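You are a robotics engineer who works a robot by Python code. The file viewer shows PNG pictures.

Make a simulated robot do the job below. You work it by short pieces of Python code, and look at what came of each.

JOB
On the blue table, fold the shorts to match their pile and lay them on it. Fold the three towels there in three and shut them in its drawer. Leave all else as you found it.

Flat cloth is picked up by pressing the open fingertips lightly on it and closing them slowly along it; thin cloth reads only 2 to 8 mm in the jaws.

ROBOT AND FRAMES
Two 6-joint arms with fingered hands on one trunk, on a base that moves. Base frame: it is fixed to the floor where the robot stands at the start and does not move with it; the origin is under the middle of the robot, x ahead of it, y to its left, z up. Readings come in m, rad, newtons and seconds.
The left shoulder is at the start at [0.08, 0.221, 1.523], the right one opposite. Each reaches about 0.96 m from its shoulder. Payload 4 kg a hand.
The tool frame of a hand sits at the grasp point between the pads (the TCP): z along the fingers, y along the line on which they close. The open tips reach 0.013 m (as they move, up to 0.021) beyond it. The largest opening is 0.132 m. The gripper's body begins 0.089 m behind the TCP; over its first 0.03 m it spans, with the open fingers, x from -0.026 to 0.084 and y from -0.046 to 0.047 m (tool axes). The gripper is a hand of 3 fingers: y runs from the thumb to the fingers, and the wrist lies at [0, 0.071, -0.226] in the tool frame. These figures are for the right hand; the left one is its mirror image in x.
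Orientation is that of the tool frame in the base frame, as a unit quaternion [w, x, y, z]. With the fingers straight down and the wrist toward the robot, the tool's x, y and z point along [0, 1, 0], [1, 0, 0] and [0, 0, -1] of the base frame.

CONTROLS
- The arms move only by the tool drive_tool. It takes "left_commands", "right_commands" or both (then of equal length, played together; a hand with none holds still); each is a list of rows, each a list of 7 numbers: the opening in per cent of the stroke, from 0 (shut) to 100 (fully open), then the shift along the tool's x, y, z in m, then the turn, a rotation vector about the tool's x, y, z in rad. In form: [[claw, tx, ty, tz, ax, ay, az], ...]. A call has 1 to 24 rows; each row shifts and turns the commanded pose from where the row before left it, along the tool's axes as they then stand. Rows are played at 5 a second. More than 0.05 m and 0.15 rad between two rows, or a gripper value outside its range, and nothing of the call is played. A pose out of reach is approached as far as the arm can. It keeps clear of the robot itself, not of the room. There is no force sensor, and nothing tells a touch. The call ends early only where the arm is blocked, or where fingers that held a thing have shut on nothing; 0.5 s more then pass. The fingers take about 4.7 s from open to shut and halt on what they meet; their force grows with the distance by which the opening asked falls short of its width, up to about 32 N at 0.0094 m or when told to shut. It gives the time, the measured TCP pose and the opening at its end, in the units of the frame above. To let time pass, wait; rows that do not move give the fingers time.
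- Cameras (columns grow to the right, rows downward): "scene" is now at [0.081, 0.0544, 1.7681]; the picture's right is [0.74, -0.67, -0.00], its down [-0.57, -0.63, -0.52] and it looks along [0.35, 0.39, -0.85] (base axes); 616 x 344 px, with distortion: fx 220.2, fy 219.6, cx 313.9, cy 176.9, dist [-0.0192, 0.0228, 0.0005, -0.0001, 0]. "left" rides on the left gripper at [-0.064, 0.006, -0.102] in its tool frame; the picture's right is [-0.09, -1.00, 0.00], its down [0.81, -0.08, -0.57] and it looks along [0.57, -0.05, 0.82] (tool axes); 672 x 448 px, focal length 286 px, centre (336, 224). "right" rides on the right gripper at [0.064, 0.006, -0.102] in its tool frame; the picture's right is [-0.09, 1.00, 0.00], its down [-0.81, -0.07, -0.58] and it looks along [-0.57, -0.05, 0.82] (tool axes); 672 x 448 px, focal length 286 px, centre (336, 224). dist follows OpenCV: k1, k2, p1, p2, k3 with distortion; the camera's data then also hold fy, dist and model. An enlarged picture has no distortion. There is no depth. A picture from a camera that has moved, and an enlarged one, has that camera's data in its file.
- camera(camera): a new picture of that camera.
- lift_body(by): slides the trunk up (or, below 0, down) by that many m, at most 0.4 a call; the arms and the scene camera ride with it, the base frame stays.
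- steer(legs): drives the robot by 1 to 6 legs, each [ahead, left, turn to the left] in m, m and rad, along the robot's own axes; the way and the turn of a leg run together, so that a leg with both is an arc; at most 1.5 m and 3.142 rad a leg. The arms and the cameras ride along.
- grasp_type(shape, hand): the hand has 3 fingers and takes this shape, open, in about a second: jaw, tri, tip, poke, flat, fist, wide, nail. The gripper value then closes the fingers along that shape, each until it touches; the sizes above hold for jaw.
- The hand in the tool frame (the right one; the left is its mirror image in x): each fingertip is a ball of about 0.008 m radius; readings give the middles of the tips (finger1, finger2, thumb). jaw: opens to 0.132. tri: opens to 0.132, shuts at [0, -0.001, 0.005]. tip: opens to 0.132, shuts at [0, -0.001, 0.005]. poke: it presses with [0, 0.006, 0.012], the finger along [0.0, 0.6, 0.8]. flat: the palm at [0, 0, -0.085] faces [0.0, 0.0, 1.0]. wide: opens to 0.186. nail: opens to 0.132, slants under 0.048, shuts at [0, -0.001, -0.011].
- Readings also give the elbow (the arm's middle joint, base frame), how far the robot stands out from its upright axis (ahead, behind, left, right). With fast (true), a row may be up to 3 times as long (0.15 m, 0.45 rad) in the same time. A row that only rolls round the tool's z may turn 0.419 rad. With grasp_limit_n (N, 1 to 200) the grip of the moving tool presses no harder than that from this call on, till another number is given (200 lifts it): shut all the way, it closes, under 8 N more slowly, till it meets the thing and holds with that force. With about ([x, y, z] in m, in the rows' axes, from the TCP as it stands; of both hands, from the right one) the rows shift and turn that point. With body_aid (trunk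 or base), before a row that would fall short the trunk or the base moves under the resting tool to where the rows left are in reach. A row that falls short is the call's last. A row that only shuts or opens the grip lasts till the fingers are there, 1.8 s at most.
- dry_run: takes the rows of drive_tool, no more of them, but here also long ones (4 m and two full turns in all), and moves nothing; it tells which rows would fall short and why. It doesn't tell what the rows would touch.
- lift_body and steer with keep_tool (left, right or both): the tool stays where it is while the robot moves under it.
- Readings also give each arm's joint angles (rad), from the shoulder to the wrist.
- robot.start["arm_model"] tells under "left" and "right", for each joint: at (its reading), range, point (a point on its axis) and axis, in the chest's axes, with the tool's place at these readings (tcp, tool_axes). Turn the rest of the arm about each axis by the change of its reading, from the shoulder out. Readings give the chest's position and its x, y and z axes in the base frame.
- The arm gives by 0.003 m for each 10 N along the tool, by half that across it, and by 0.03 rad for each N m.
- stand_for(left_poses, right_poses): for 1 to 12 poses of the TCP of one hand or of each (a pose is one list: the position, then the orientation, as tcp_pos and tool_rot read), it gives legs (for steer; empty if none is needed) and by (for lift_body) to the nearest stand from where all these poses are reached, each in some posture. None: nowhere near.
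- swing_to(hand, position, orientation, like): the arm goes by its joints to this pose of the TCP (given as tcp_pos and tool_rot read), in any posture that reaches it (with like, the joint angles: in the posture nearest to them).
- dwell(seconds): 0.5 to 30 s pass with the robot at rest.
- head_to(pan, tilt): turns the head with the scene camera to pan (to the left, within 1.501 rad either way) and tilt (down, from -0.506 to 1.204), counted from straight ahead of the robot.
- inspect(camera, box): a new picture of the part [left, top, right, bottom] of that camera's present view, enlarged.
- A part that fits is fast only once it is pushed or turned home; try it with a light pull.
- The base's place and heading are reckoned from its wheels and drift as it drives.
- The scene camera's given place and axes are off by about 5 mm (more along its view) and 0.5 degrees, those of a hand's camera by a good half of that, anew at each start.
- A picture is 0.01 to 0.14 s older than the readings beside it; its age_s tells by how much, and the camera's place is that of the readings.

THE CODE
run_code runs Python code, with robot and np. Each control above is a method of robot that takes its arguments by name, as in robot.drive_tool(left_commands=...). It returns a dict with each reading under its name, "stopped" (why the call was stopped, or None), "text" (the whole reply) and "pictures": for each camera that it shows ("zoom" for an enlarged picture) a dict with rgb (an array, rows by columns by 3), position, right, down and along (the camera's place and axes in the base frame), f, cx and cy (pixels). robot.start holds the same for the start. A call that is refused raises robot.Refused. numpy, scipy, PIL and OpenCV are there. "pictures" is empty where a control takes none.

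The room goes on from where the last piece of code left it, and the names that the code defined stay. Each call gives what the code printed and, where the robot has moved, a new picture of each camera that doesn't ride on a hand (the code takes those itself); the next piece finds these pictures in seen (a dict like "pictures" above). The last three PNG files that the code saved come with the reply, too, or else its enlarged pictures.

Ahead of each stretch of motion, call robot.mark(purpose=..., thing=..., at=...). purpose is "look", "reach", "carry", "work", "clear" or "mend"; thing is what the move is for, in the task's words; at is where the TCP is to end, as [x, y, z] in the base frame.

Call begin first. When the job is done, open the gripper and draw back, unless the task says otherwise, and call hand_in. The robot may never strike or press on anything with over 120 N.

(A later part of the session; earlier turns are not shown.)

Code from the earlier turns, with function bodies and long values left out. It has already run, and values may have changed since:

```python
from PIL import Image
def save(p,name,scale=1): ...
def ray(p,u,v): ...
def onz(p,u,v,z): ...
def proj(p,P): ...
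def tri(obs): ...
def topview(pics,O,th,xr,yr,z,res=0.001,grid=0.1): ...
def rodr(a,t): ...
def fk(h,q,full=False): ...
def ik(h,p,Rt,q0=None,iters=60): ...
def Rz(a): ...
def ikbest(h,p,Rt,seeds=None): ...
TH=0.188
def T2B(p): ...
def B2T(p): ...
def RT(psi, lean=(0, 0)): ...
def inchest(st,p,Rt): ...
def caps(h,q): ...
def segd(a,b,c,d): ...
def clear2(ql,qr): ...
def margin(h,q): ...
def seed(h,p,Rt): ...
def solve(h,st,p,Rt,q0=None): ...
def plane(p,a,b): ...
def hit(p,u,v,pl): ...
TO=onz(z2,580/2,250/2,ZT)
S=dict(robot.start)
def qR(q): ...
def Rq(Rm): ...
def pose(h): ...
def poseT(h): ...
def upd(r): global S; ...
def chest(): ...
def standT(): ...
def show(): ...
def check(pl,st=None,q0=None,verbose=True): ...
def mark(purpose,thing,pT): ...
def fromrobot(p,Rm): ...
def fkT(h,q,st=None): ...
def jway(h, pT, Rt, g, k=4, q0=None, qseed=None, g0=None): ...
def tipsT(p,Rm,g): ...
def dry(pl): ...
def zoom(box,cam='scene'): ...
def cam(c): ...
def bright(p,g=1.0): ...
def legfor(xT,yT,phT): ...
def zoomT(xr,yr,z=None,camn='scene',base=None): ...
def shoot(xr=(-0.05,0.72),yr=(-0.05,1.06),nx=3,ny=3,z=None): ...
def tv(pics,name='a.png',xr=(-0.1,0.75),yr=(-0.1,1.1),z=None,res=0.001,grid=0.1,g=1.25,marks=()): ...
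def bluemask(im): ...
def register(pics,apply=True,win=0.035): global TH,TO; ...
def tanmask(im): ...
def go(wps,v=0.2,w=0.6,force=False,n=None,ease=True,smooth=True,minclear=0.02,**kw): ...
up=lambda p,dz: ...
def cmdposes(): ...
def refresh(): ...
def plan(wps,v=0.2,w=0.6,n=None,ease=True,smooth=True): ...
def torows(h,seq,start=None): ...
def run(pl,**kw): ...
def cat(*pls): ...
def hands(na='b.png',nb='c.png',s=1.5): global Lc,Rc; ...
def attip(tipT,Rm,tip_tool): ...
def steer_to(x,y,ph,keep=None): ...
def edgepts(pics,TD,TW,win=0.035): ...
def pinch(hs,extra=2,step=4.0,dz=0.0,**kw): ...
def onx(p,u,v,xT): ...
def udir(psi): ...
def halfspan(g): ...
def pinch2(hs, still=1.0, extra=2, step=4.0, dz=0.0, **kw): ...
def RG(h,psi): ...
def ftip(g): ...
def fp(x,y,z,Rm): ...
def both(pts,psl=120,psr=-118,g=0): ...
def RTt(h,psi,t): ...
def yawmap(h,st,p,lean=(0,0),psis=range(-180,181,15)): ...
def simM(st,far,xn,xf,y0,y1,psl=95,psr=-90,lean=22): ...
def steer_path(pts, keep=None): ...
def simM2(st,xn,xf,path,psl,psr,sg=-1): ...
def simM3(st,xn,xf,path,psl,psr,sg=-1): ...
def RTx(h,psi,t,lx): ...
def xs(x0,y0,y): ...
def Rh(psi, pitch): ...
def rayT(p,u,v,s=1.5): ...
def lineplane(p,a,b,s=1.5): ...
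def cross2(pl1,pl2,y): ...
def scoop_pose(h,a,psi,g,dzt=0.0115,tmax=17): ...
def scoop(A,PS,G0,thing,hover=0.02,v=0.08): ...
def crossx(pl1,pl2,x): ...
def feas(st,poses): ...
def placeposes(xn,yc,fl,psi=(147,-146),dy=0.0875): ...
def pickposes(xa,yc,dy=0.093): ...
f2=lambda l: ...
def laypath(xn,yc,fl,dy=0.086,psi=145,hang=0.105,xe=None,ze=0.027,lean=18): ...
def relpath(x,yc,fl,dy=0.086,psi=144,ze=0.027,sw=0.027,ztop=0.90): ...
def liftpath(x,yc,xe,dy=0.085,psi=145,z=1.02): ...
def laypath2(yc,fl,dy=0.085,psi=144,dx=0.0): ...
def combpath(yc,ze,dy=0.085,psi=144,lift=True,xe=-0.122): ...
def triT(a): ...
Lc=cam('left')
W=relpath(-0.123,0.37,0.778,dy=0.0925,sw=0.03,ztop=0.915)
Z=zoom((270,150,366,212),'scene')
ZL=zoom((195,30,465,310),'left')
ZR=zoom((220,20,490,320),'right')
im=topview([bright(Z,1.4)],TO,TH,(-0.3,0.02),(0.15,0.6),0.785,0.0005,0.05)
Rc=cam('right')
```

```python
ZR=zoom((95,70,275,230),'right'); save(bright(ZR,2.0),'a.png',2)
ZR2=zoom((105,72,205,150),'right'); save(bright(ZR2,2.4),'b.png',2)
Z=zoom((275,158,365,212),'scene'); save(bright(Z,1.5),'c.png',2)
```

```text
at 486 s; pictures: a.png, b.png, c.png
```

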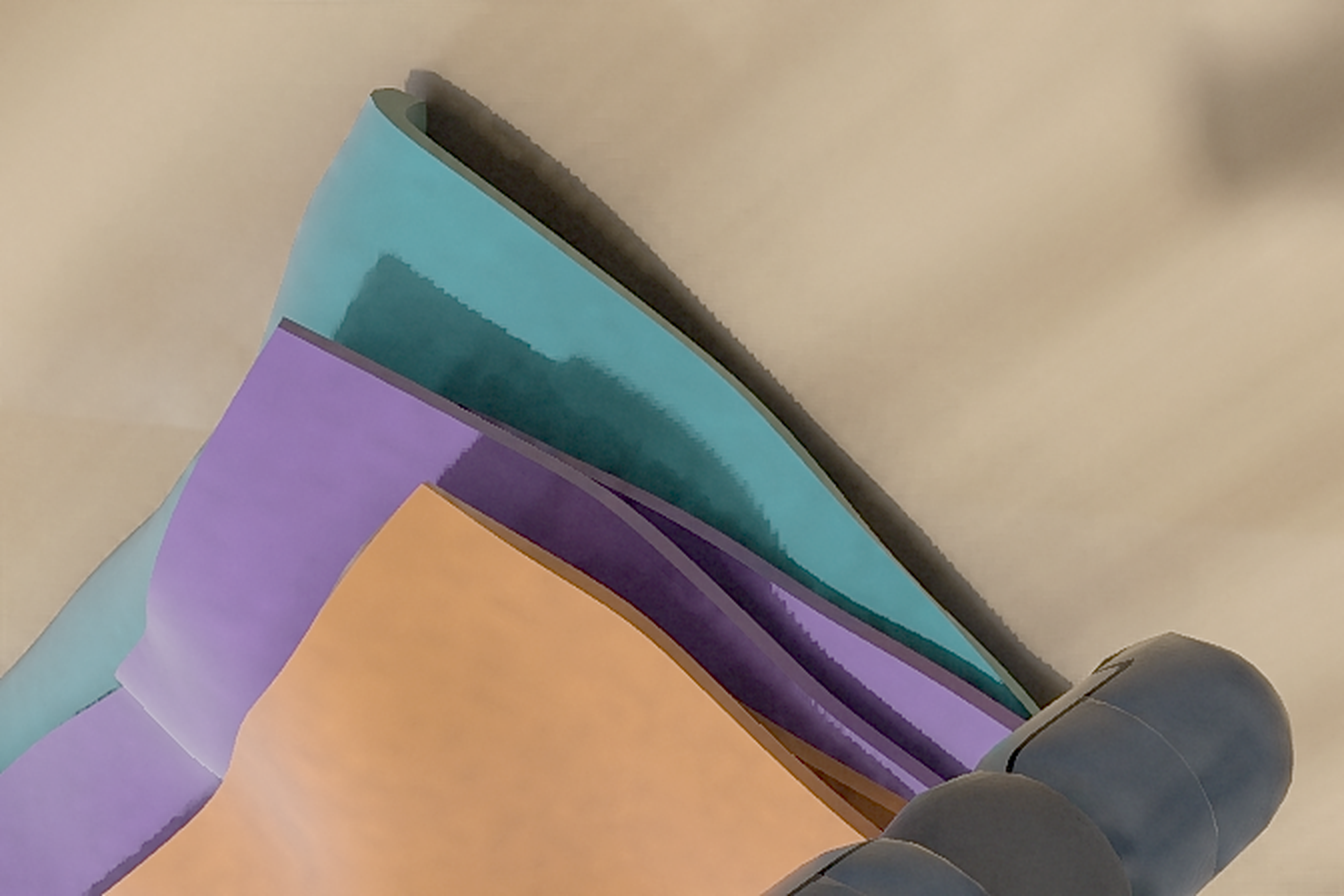

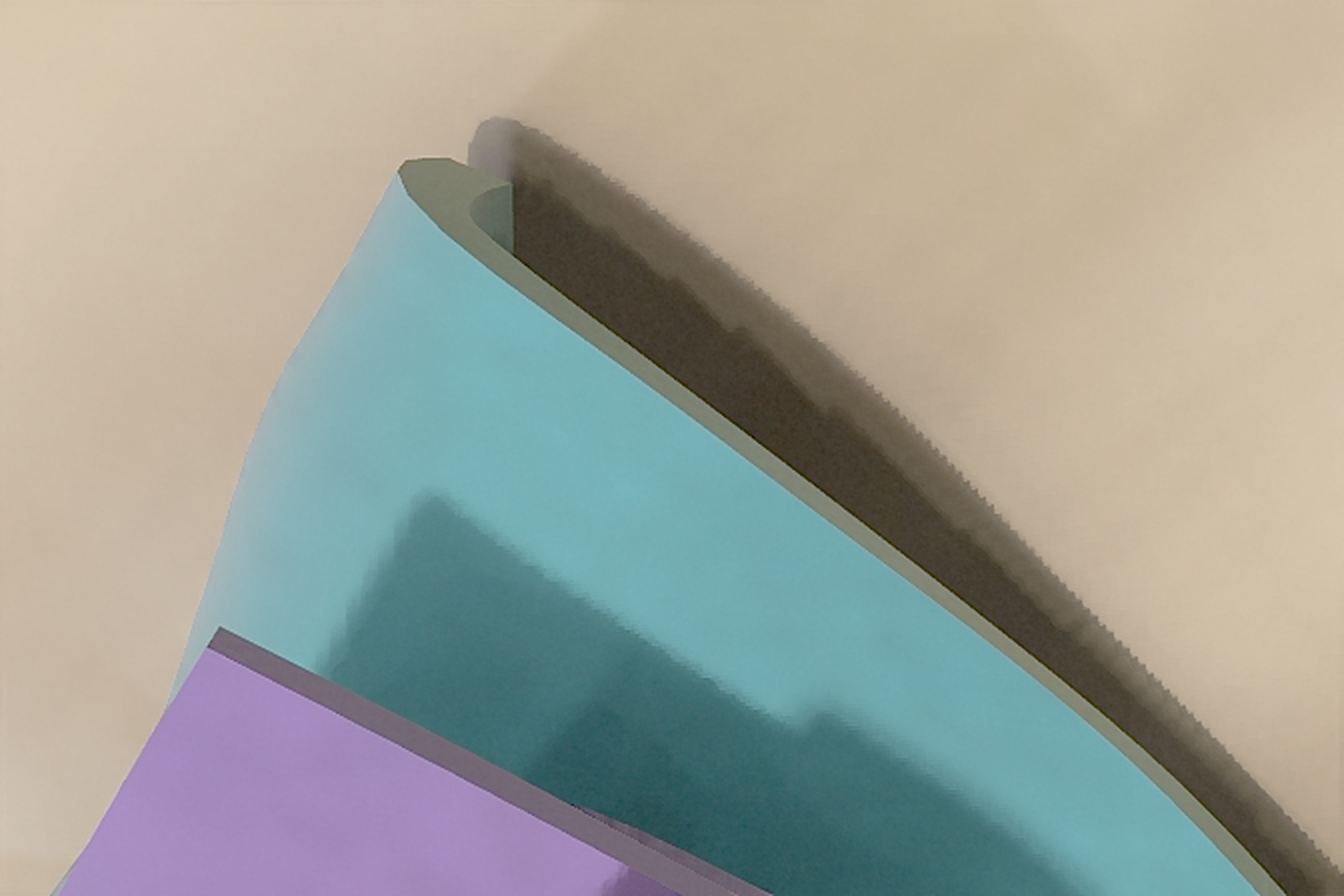

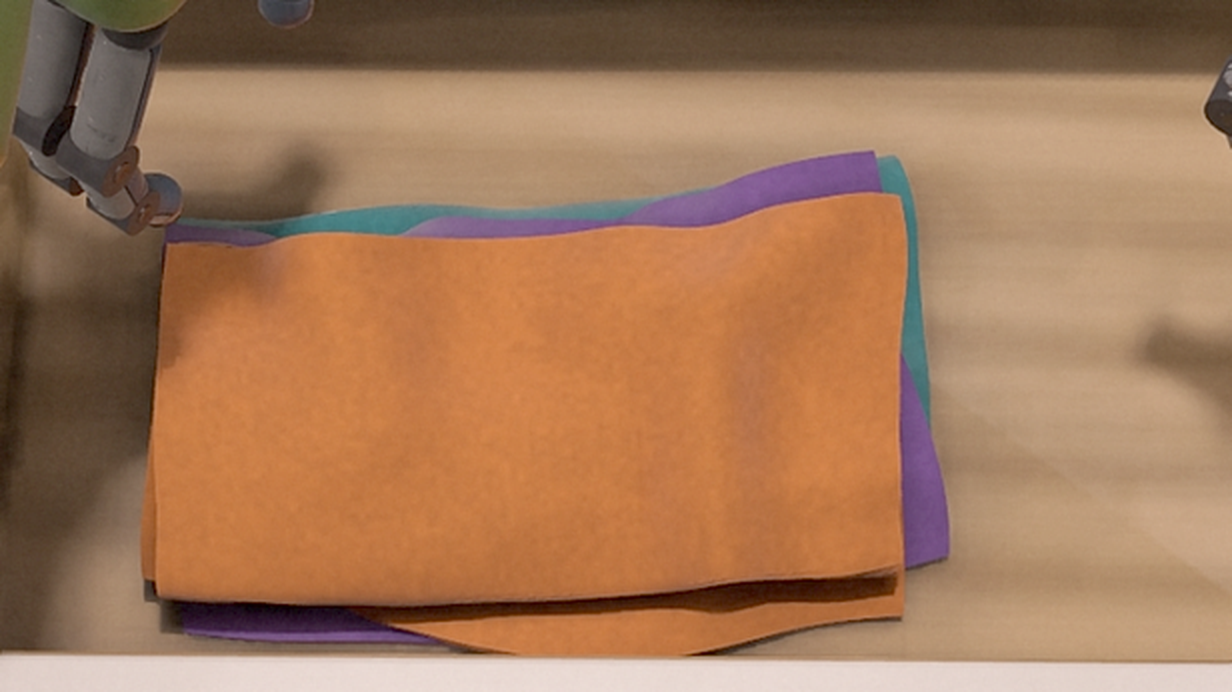

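```python
def boxdist(P,lo,hi):
    d=np.maximum(np.maximum(np.array(lo)-P,P-np.array(hi)),0); return np.linalg.norm(d,axis=1)
def handpts(g):
    hs_=halfspan(g); pts=[]
    for x in (-0.02,0.02):
        pts+= [(x,hs_+0.008,0.005),(x,hs_,0.013),(x*1.4,max(0.047,hs_+0.025),-0.035),(x*1.4,max(0.05,hs_+0.01),-0.06),(x*1.4,0.047,-0.089),(x*1.4,0.06,-0.138)]
    pts+=[(0,-hs_-0.008,0.004),(0,-hs_,0.012),(0,-max(0.047,hs_+0.025),-0.035),(0,-max(0.05,hs_+0.01),-0.06),(-0.026,-0.046,-0.089),(0.026,-0.046,-0.089),(0.084,-0.02,-0.089),(0.084,0.03,-0.089),(0.084,-0.02,-0.12),(0.084,0.03,-0.12),(0,0.12,-0.226),(0,-0.045,-0.2)]
    return np.array(pts)
def clr(rows,boxes):
    out={}
    for k,(lo,hi) in boxes.items():
        out[k]=round(float(min(boxdist(p+handpts(g)@Rm.T,lo,hi).min() for p,Rm,g in rows)),3)
    return out
BOX={'drawer':((-0.279,0.05,0.715),(0.03,0.575,0.832)),'handle':((-0.322,0.255,0.77),(-0.279,0.372,0.784)),'table':((0,0,0.836),(0.655,1.012,0.86))}
refresh()
Wr=[((-0.235,0.125,0.905),RT(-85,(-8,0)),22),((-0.33,0.165,0.88),RT(-42,(-32,0)),12),((-0.345,0.195,0.80),RT(-10,(-58,0)),3),((-0.31,0.20,0.758),Rh(0,20),0)]
pl=plan({'right':Wr},0.2,0.7); ok,q,cl=check(pl); print(dry(pl)); print(clr(pl['right'],BOX))
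push=[(np.array([x,0.20,0.757]),Rh(0,20-5*min(1,max(0,(x+0.2)/0.15))),0) for x in np.linspace(-0.30,0.017,17)]
check({'right':push},q0=q); print(clr(push,{'table':BOX['table']}))
print(S['right_elbow'] if 'right_elbow' in S else [k for k in S])
```

```text
rows 20 margins {'right': np.float64(0.05)} clear 0.242 maxdq 0.24 bad [] qend {'right': array([-0.72, -0.63,  0.  ,  1.67, -0.53, -0.7 ,  1.07])}
every row is in reach
{'drawer': 0.016, 'handle': 0.035, 'table': 0.141}
rows 17 margins {'right': np.float64(0.54)} clear 0.178 maxdq 0.16 bad [] qend {'right': array([-0.15,  0.14,  0.  ,  0.97, -0.17, -0.52,  0.26])}
{'table': 0.025}
[0.009, 0.326, 1.06]
at 486 s; pictures: scene
```

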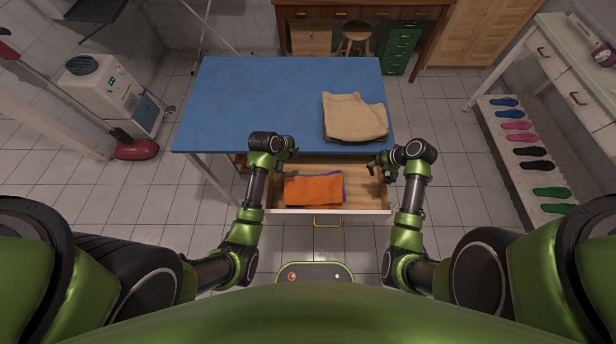

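```python
refresh()
Wr=[((-0.235,0.125,0.905),RT(-85,(-6,0)),22),((-0.325,0.16,0.885),RT(-45,(-24,0)),12),((-0.342,0.19,0.815),RT(-14,(-44,0)),3),((-0.312,0.20,0.765),Rh(0,38),0)]
pl=plan({'right':Wr},0.2,0.7); ok,q,cl=check(pl); d=dry(pl); c=clr(pl['right'],BOX); print(d,c)
if 'every row is in reach' in d and c['drawer']>0.01:
    mark('reach','drawer',(-0.297,0.20,0.763))
    r=run(pl)
    if not r.get('stopped'):
        mark('work','drawer',(0.014,0.20,0.757))
        r=go({'right':[((-0.29,0.20,0.763),Rh(0,37),0),((-0.13,0.20,0.758),Rh(0,23),0)]},v=0.09,minclear=0.0)
show(); hands(); Z=zoom((258,125,398,230),'scene'); save(bright(Z,1.4),'a.png',2)
```

```text
rows 19 margins {'right': np.float64(0.0)} clear 0.240 maxdq 0.15 bad [] qend {'right': array([-0.45, -0.61,  0.  ,  1.86, -0.1 , -1.06,  0.49])}
every row is in reach {'drawer': 0.017, 'handle': 0.035, 'table': 0.141}
right err [ 0.0001 -0.0001  0.0011] rot 0.003 w 0.0
rows 13 margins {'right': np.float64(0.55)} clear 0.208 maxdq 0.04 bad [] qend {'right': array([-0.22, -0.24,  0.  ,  1.48, -0.14, -0.78,  0.29])}
right err [-0.0017  0.0001 -0.0006] rot 0.003 w 0.0
left T [-0.1033  0.4729  0.9152] z [-0.   -0.01 -1.  ] psi 144 w 0.0625 q [-0.182, 0.086, 0.0, 1.827, 0.3, -1.274, 2.707]
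right T [-0.1317  0.2001  0.7574] z [ 0.92  0.   -0.39] psi -0 w 0.0 q [-0.215, -0.257, 0.0, 1.491, -0.14, -0.782, 0.297]
stand [-0.638  0.367 -0.176  1.433] t 494.0
at 494 s; pictures: scene, b.png, c.png, a.png
```

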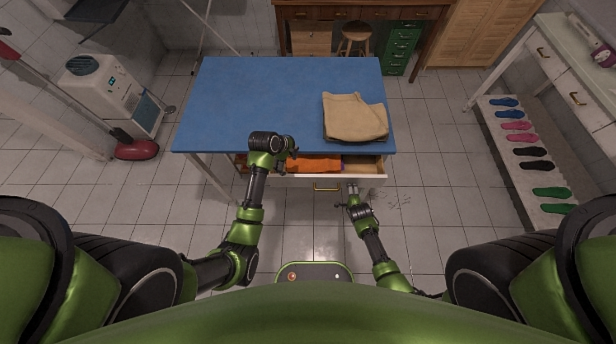

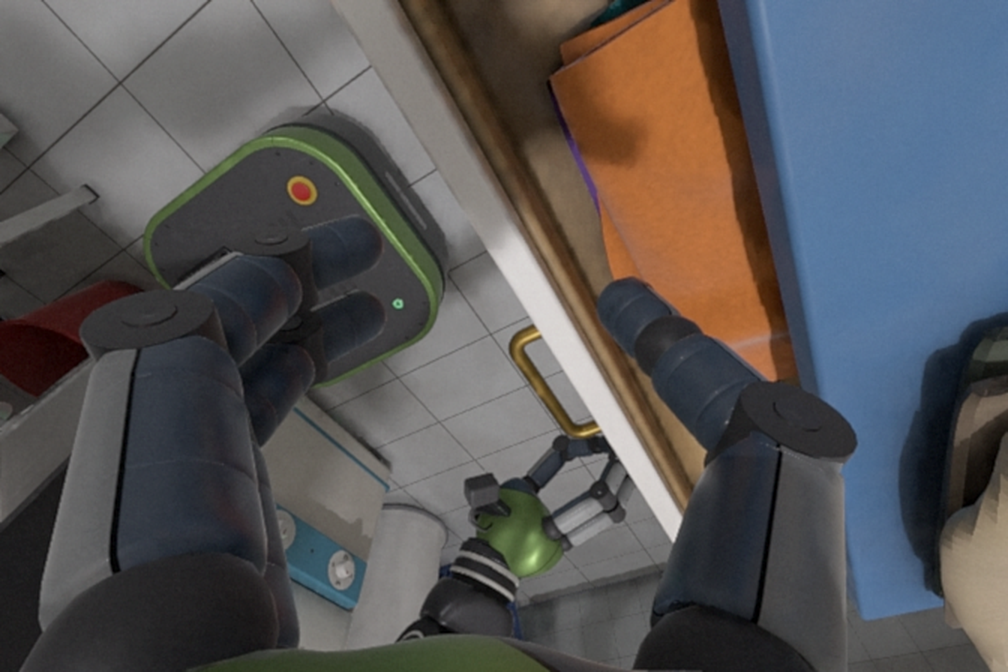

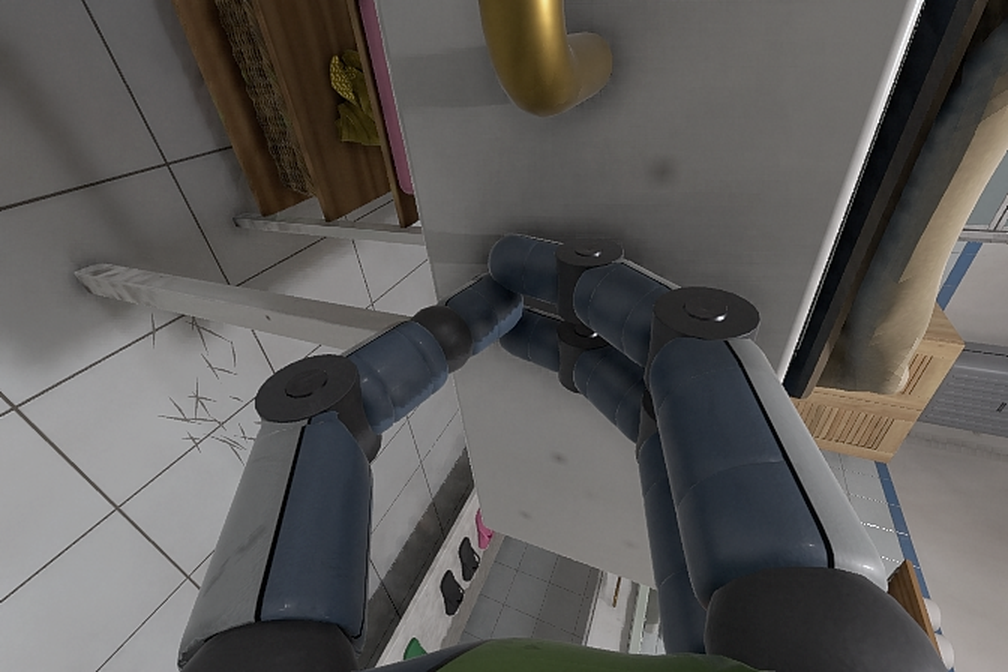

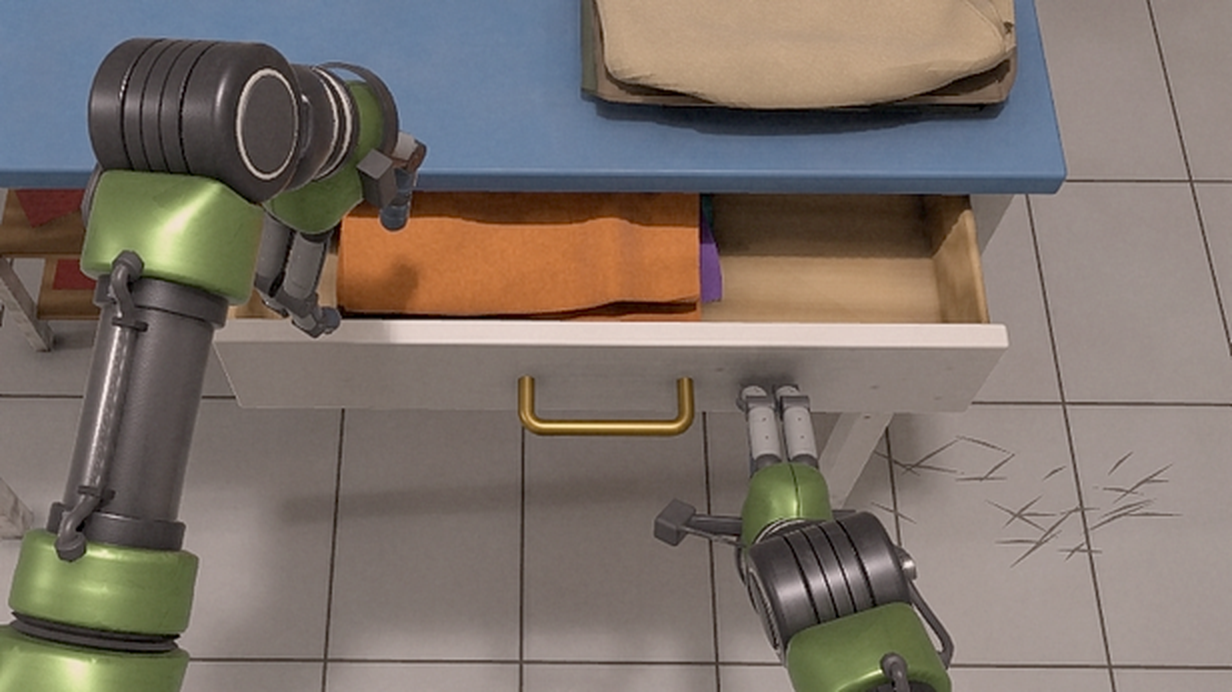

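```python
r=go({'right':[((-0.05,0.20,0.756),Rh(0,16),0),((-0.01,0.20,0.756),Rh(0,15),0),((0.018,0.20,0.756),Rh(0,15),0)]},v=0.07,minclear=0.0)
show(); hands(); Z=zoom((258,125,398,230),'scene'); save(bright(Z,1.4),'a.png',2)
```

```text
rows 13 margins {'right': np.float64(0.61)} clear 0.178 maxdq 0.05 bad [] qend {'right': array([-0.15,  0.15,  0.  ,  0.96, -0.17, -0.51,  0.27])}
right err [-0.0041 -0.0006 -0.0003] rot 0.005 w 0.0
left T [-0.1042  0.473   0.9155] z [-0.   -0.01 -1.  ] psi 144 w 0.0625 q [-0.182, 0.086, 0.0, 1.827, 0.298, -1.274, 2.707]
right T [0.0139 0.1994 0.7557] z [ 0.96 -0.   -0.26] psi 0 w 0.0 q [-0.141, 0.126, 0.0, 1.0, -0.171, -0.529, 0.272]
stand [-0.638  0.367 -0.176  1.433] t 497.0
at 497 s; pictures: scene, b.png, c.png, a.png
```

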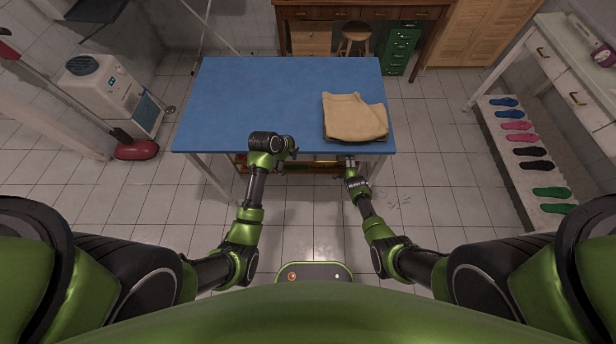

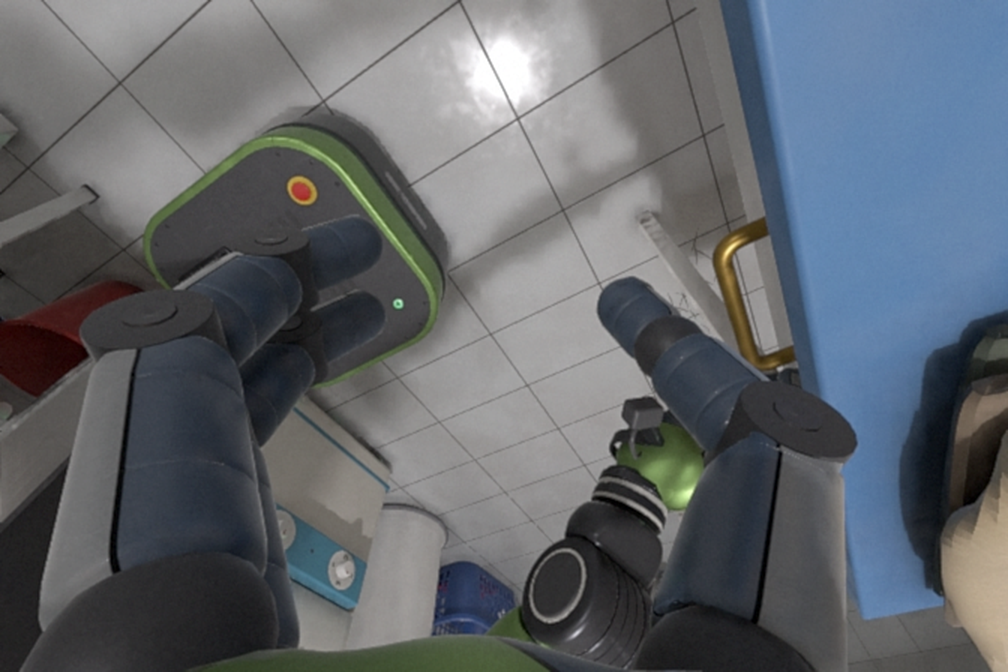

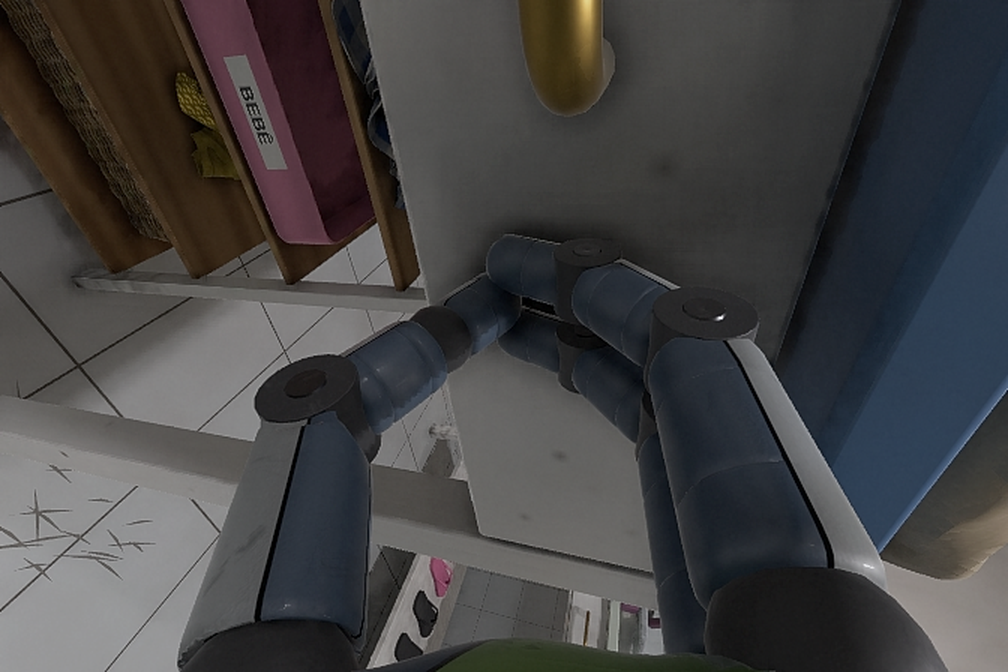

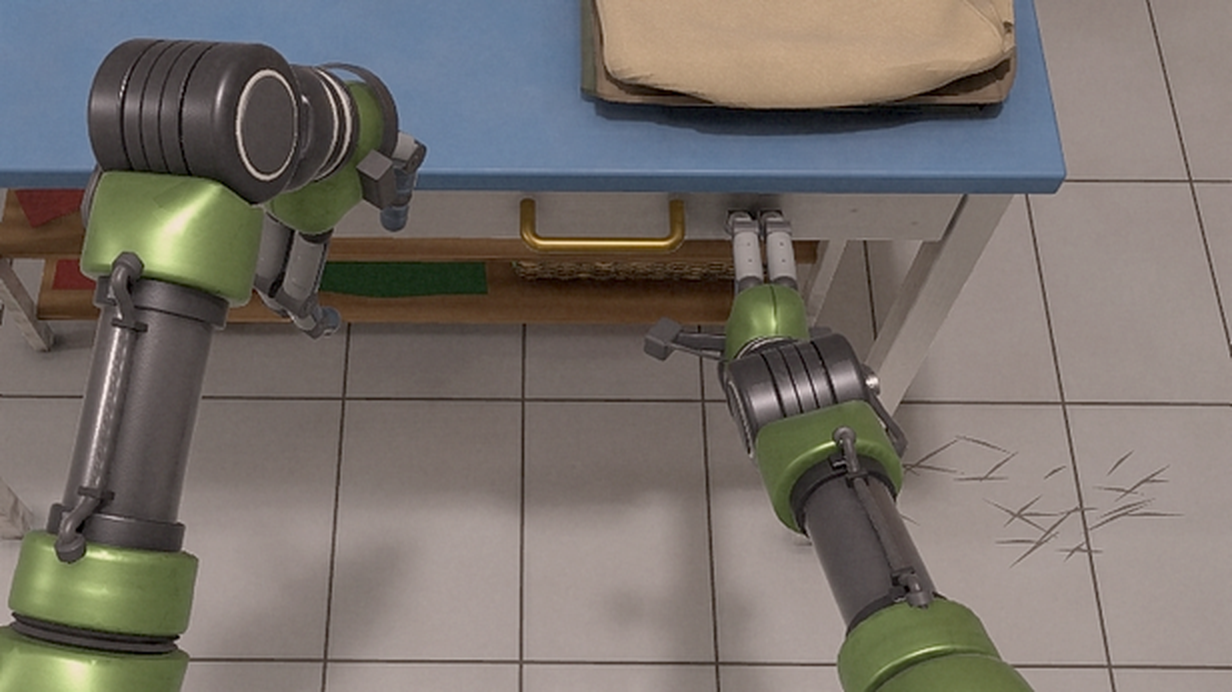

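```python
mark('clear','drawer',(-0.20,0.13,0.86))
r=go({'right':[((-0.06,0.195,0.758),Rh(0,17),8),((-0.14,0.165,0.80),Rh(0,26),50),((-0.20,0.13,0.86),Rh(0,36),100)],
      'left':[((-0.12,0.485,0.925),RT(143),55),((-0.16,0.54,0.95),RT(135),76),((-0.20,0.60,0.97),RT(125),100)]},v=0.15,minclear=0.0)
show()
PP=shoot((-0.02,0.7),(-0.05,1.06),2,3); register(PP)
Z=zoom((270,80,410,185),'scene'); save(bright(Z,1.3),'a.png',2)
Zs=zoomT((-0.03,0.38),(-0.02,0.4),0.9)
im=topview([bright(Zs,1.3)],TO,TH,(-0.03,0.40),(-0.03,0.40),0.91,0.0005,0.05); Image.fromarray(im).save('b.png')
Zh=zoom((300,148,360,176),'scene')
im=topview([bright(Zh,1.5)],TO,TH,(-0.06,0.06),(0.2,0.42),0.777,0.00025,0.02); Image.fromarray(im).save('c.png')
```

```text
rows 27 margins {'right': np.float64(0.53), 'left': np.float64(0.26)} clear 0.184 maxdq 0.11 bad [] qend {'right': array([ 0.06, -0.43,  0.  ,  2.04,  0.02, -1.36, -0.07]), 'left': array([ 0.22, -0.07,  0.  ,  2.16,  0.65, -1.75,  2.19])}
right err [-0.001  -0.      0.0008] rot 0.005 w 0.132
left err [-0.0015 -0.0005 -0.0012] rot 0.018 w 0.1301
left T [-0.2015  0.5995  0.9688] z [ 0.   -0.01 -1.  ] psi 126 w 0.1301 q [0.218, -0.075, 0.0, 2.171, 0.653, -1.735, 2.206]
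right T [-0.201   0.13    0.8608] z [ 0.81  0.   -0.59] psi -0 w 0.132 q [0.079, -0.445, 0.0, 2.049, 0.021, -1.36, -0.073]
stand [-0.638  0.367 -0.176  1.433] t 503.3
register [-0.      0.0003 -0.0004] {'L': (62, -0.0011), 'R': (48, 0.0017), 'F': (61, -0.0002)} mad 0.0008
at 503 s; pictures: scene, a.png, b.png, c.png
```

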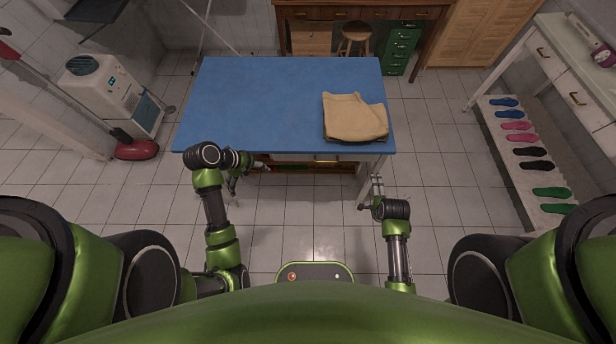

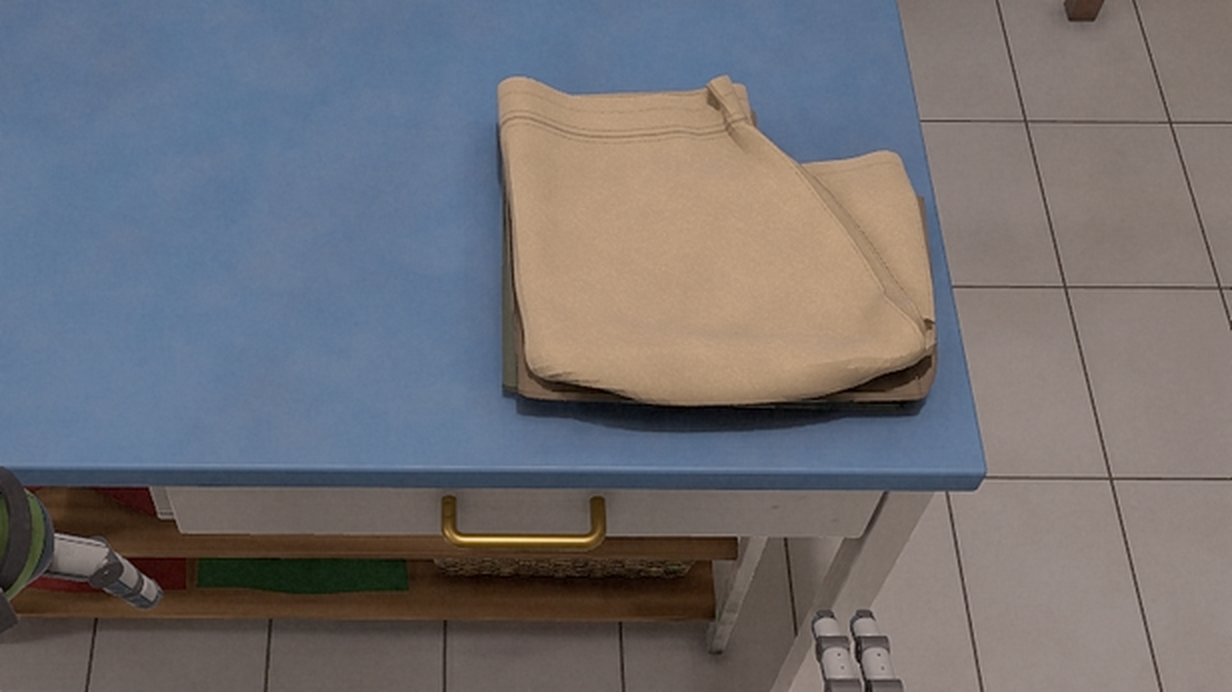

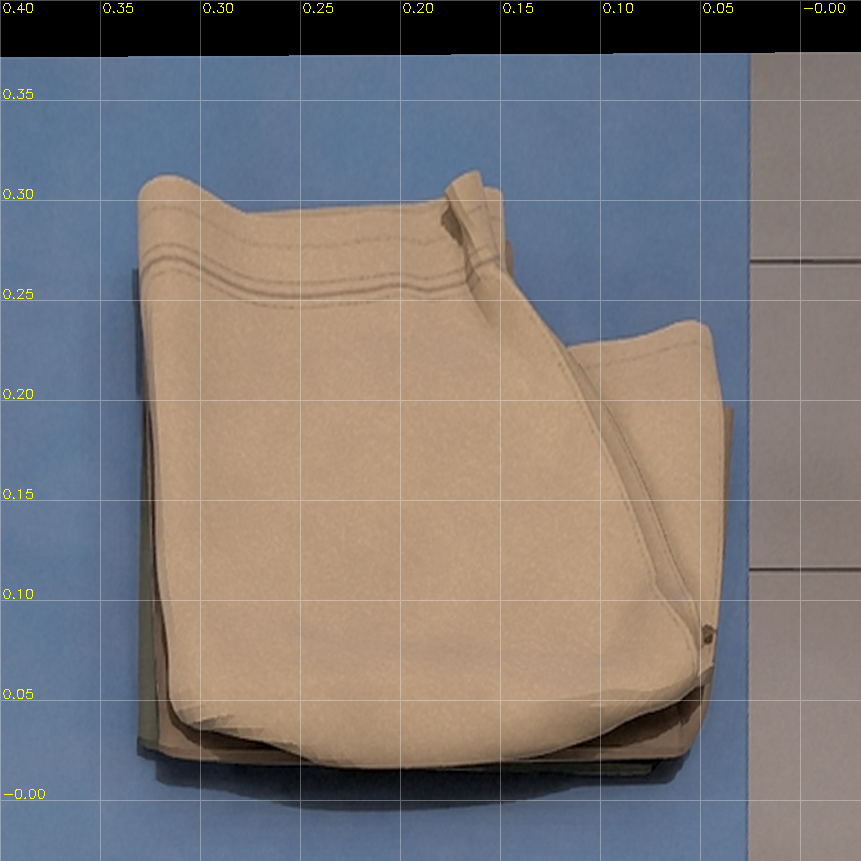

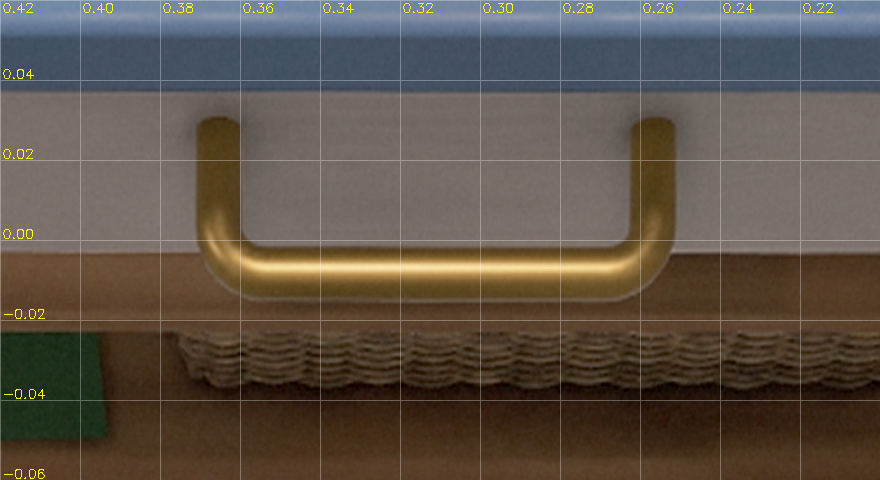

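Request:
hand_in()

```text
Handed in.
```

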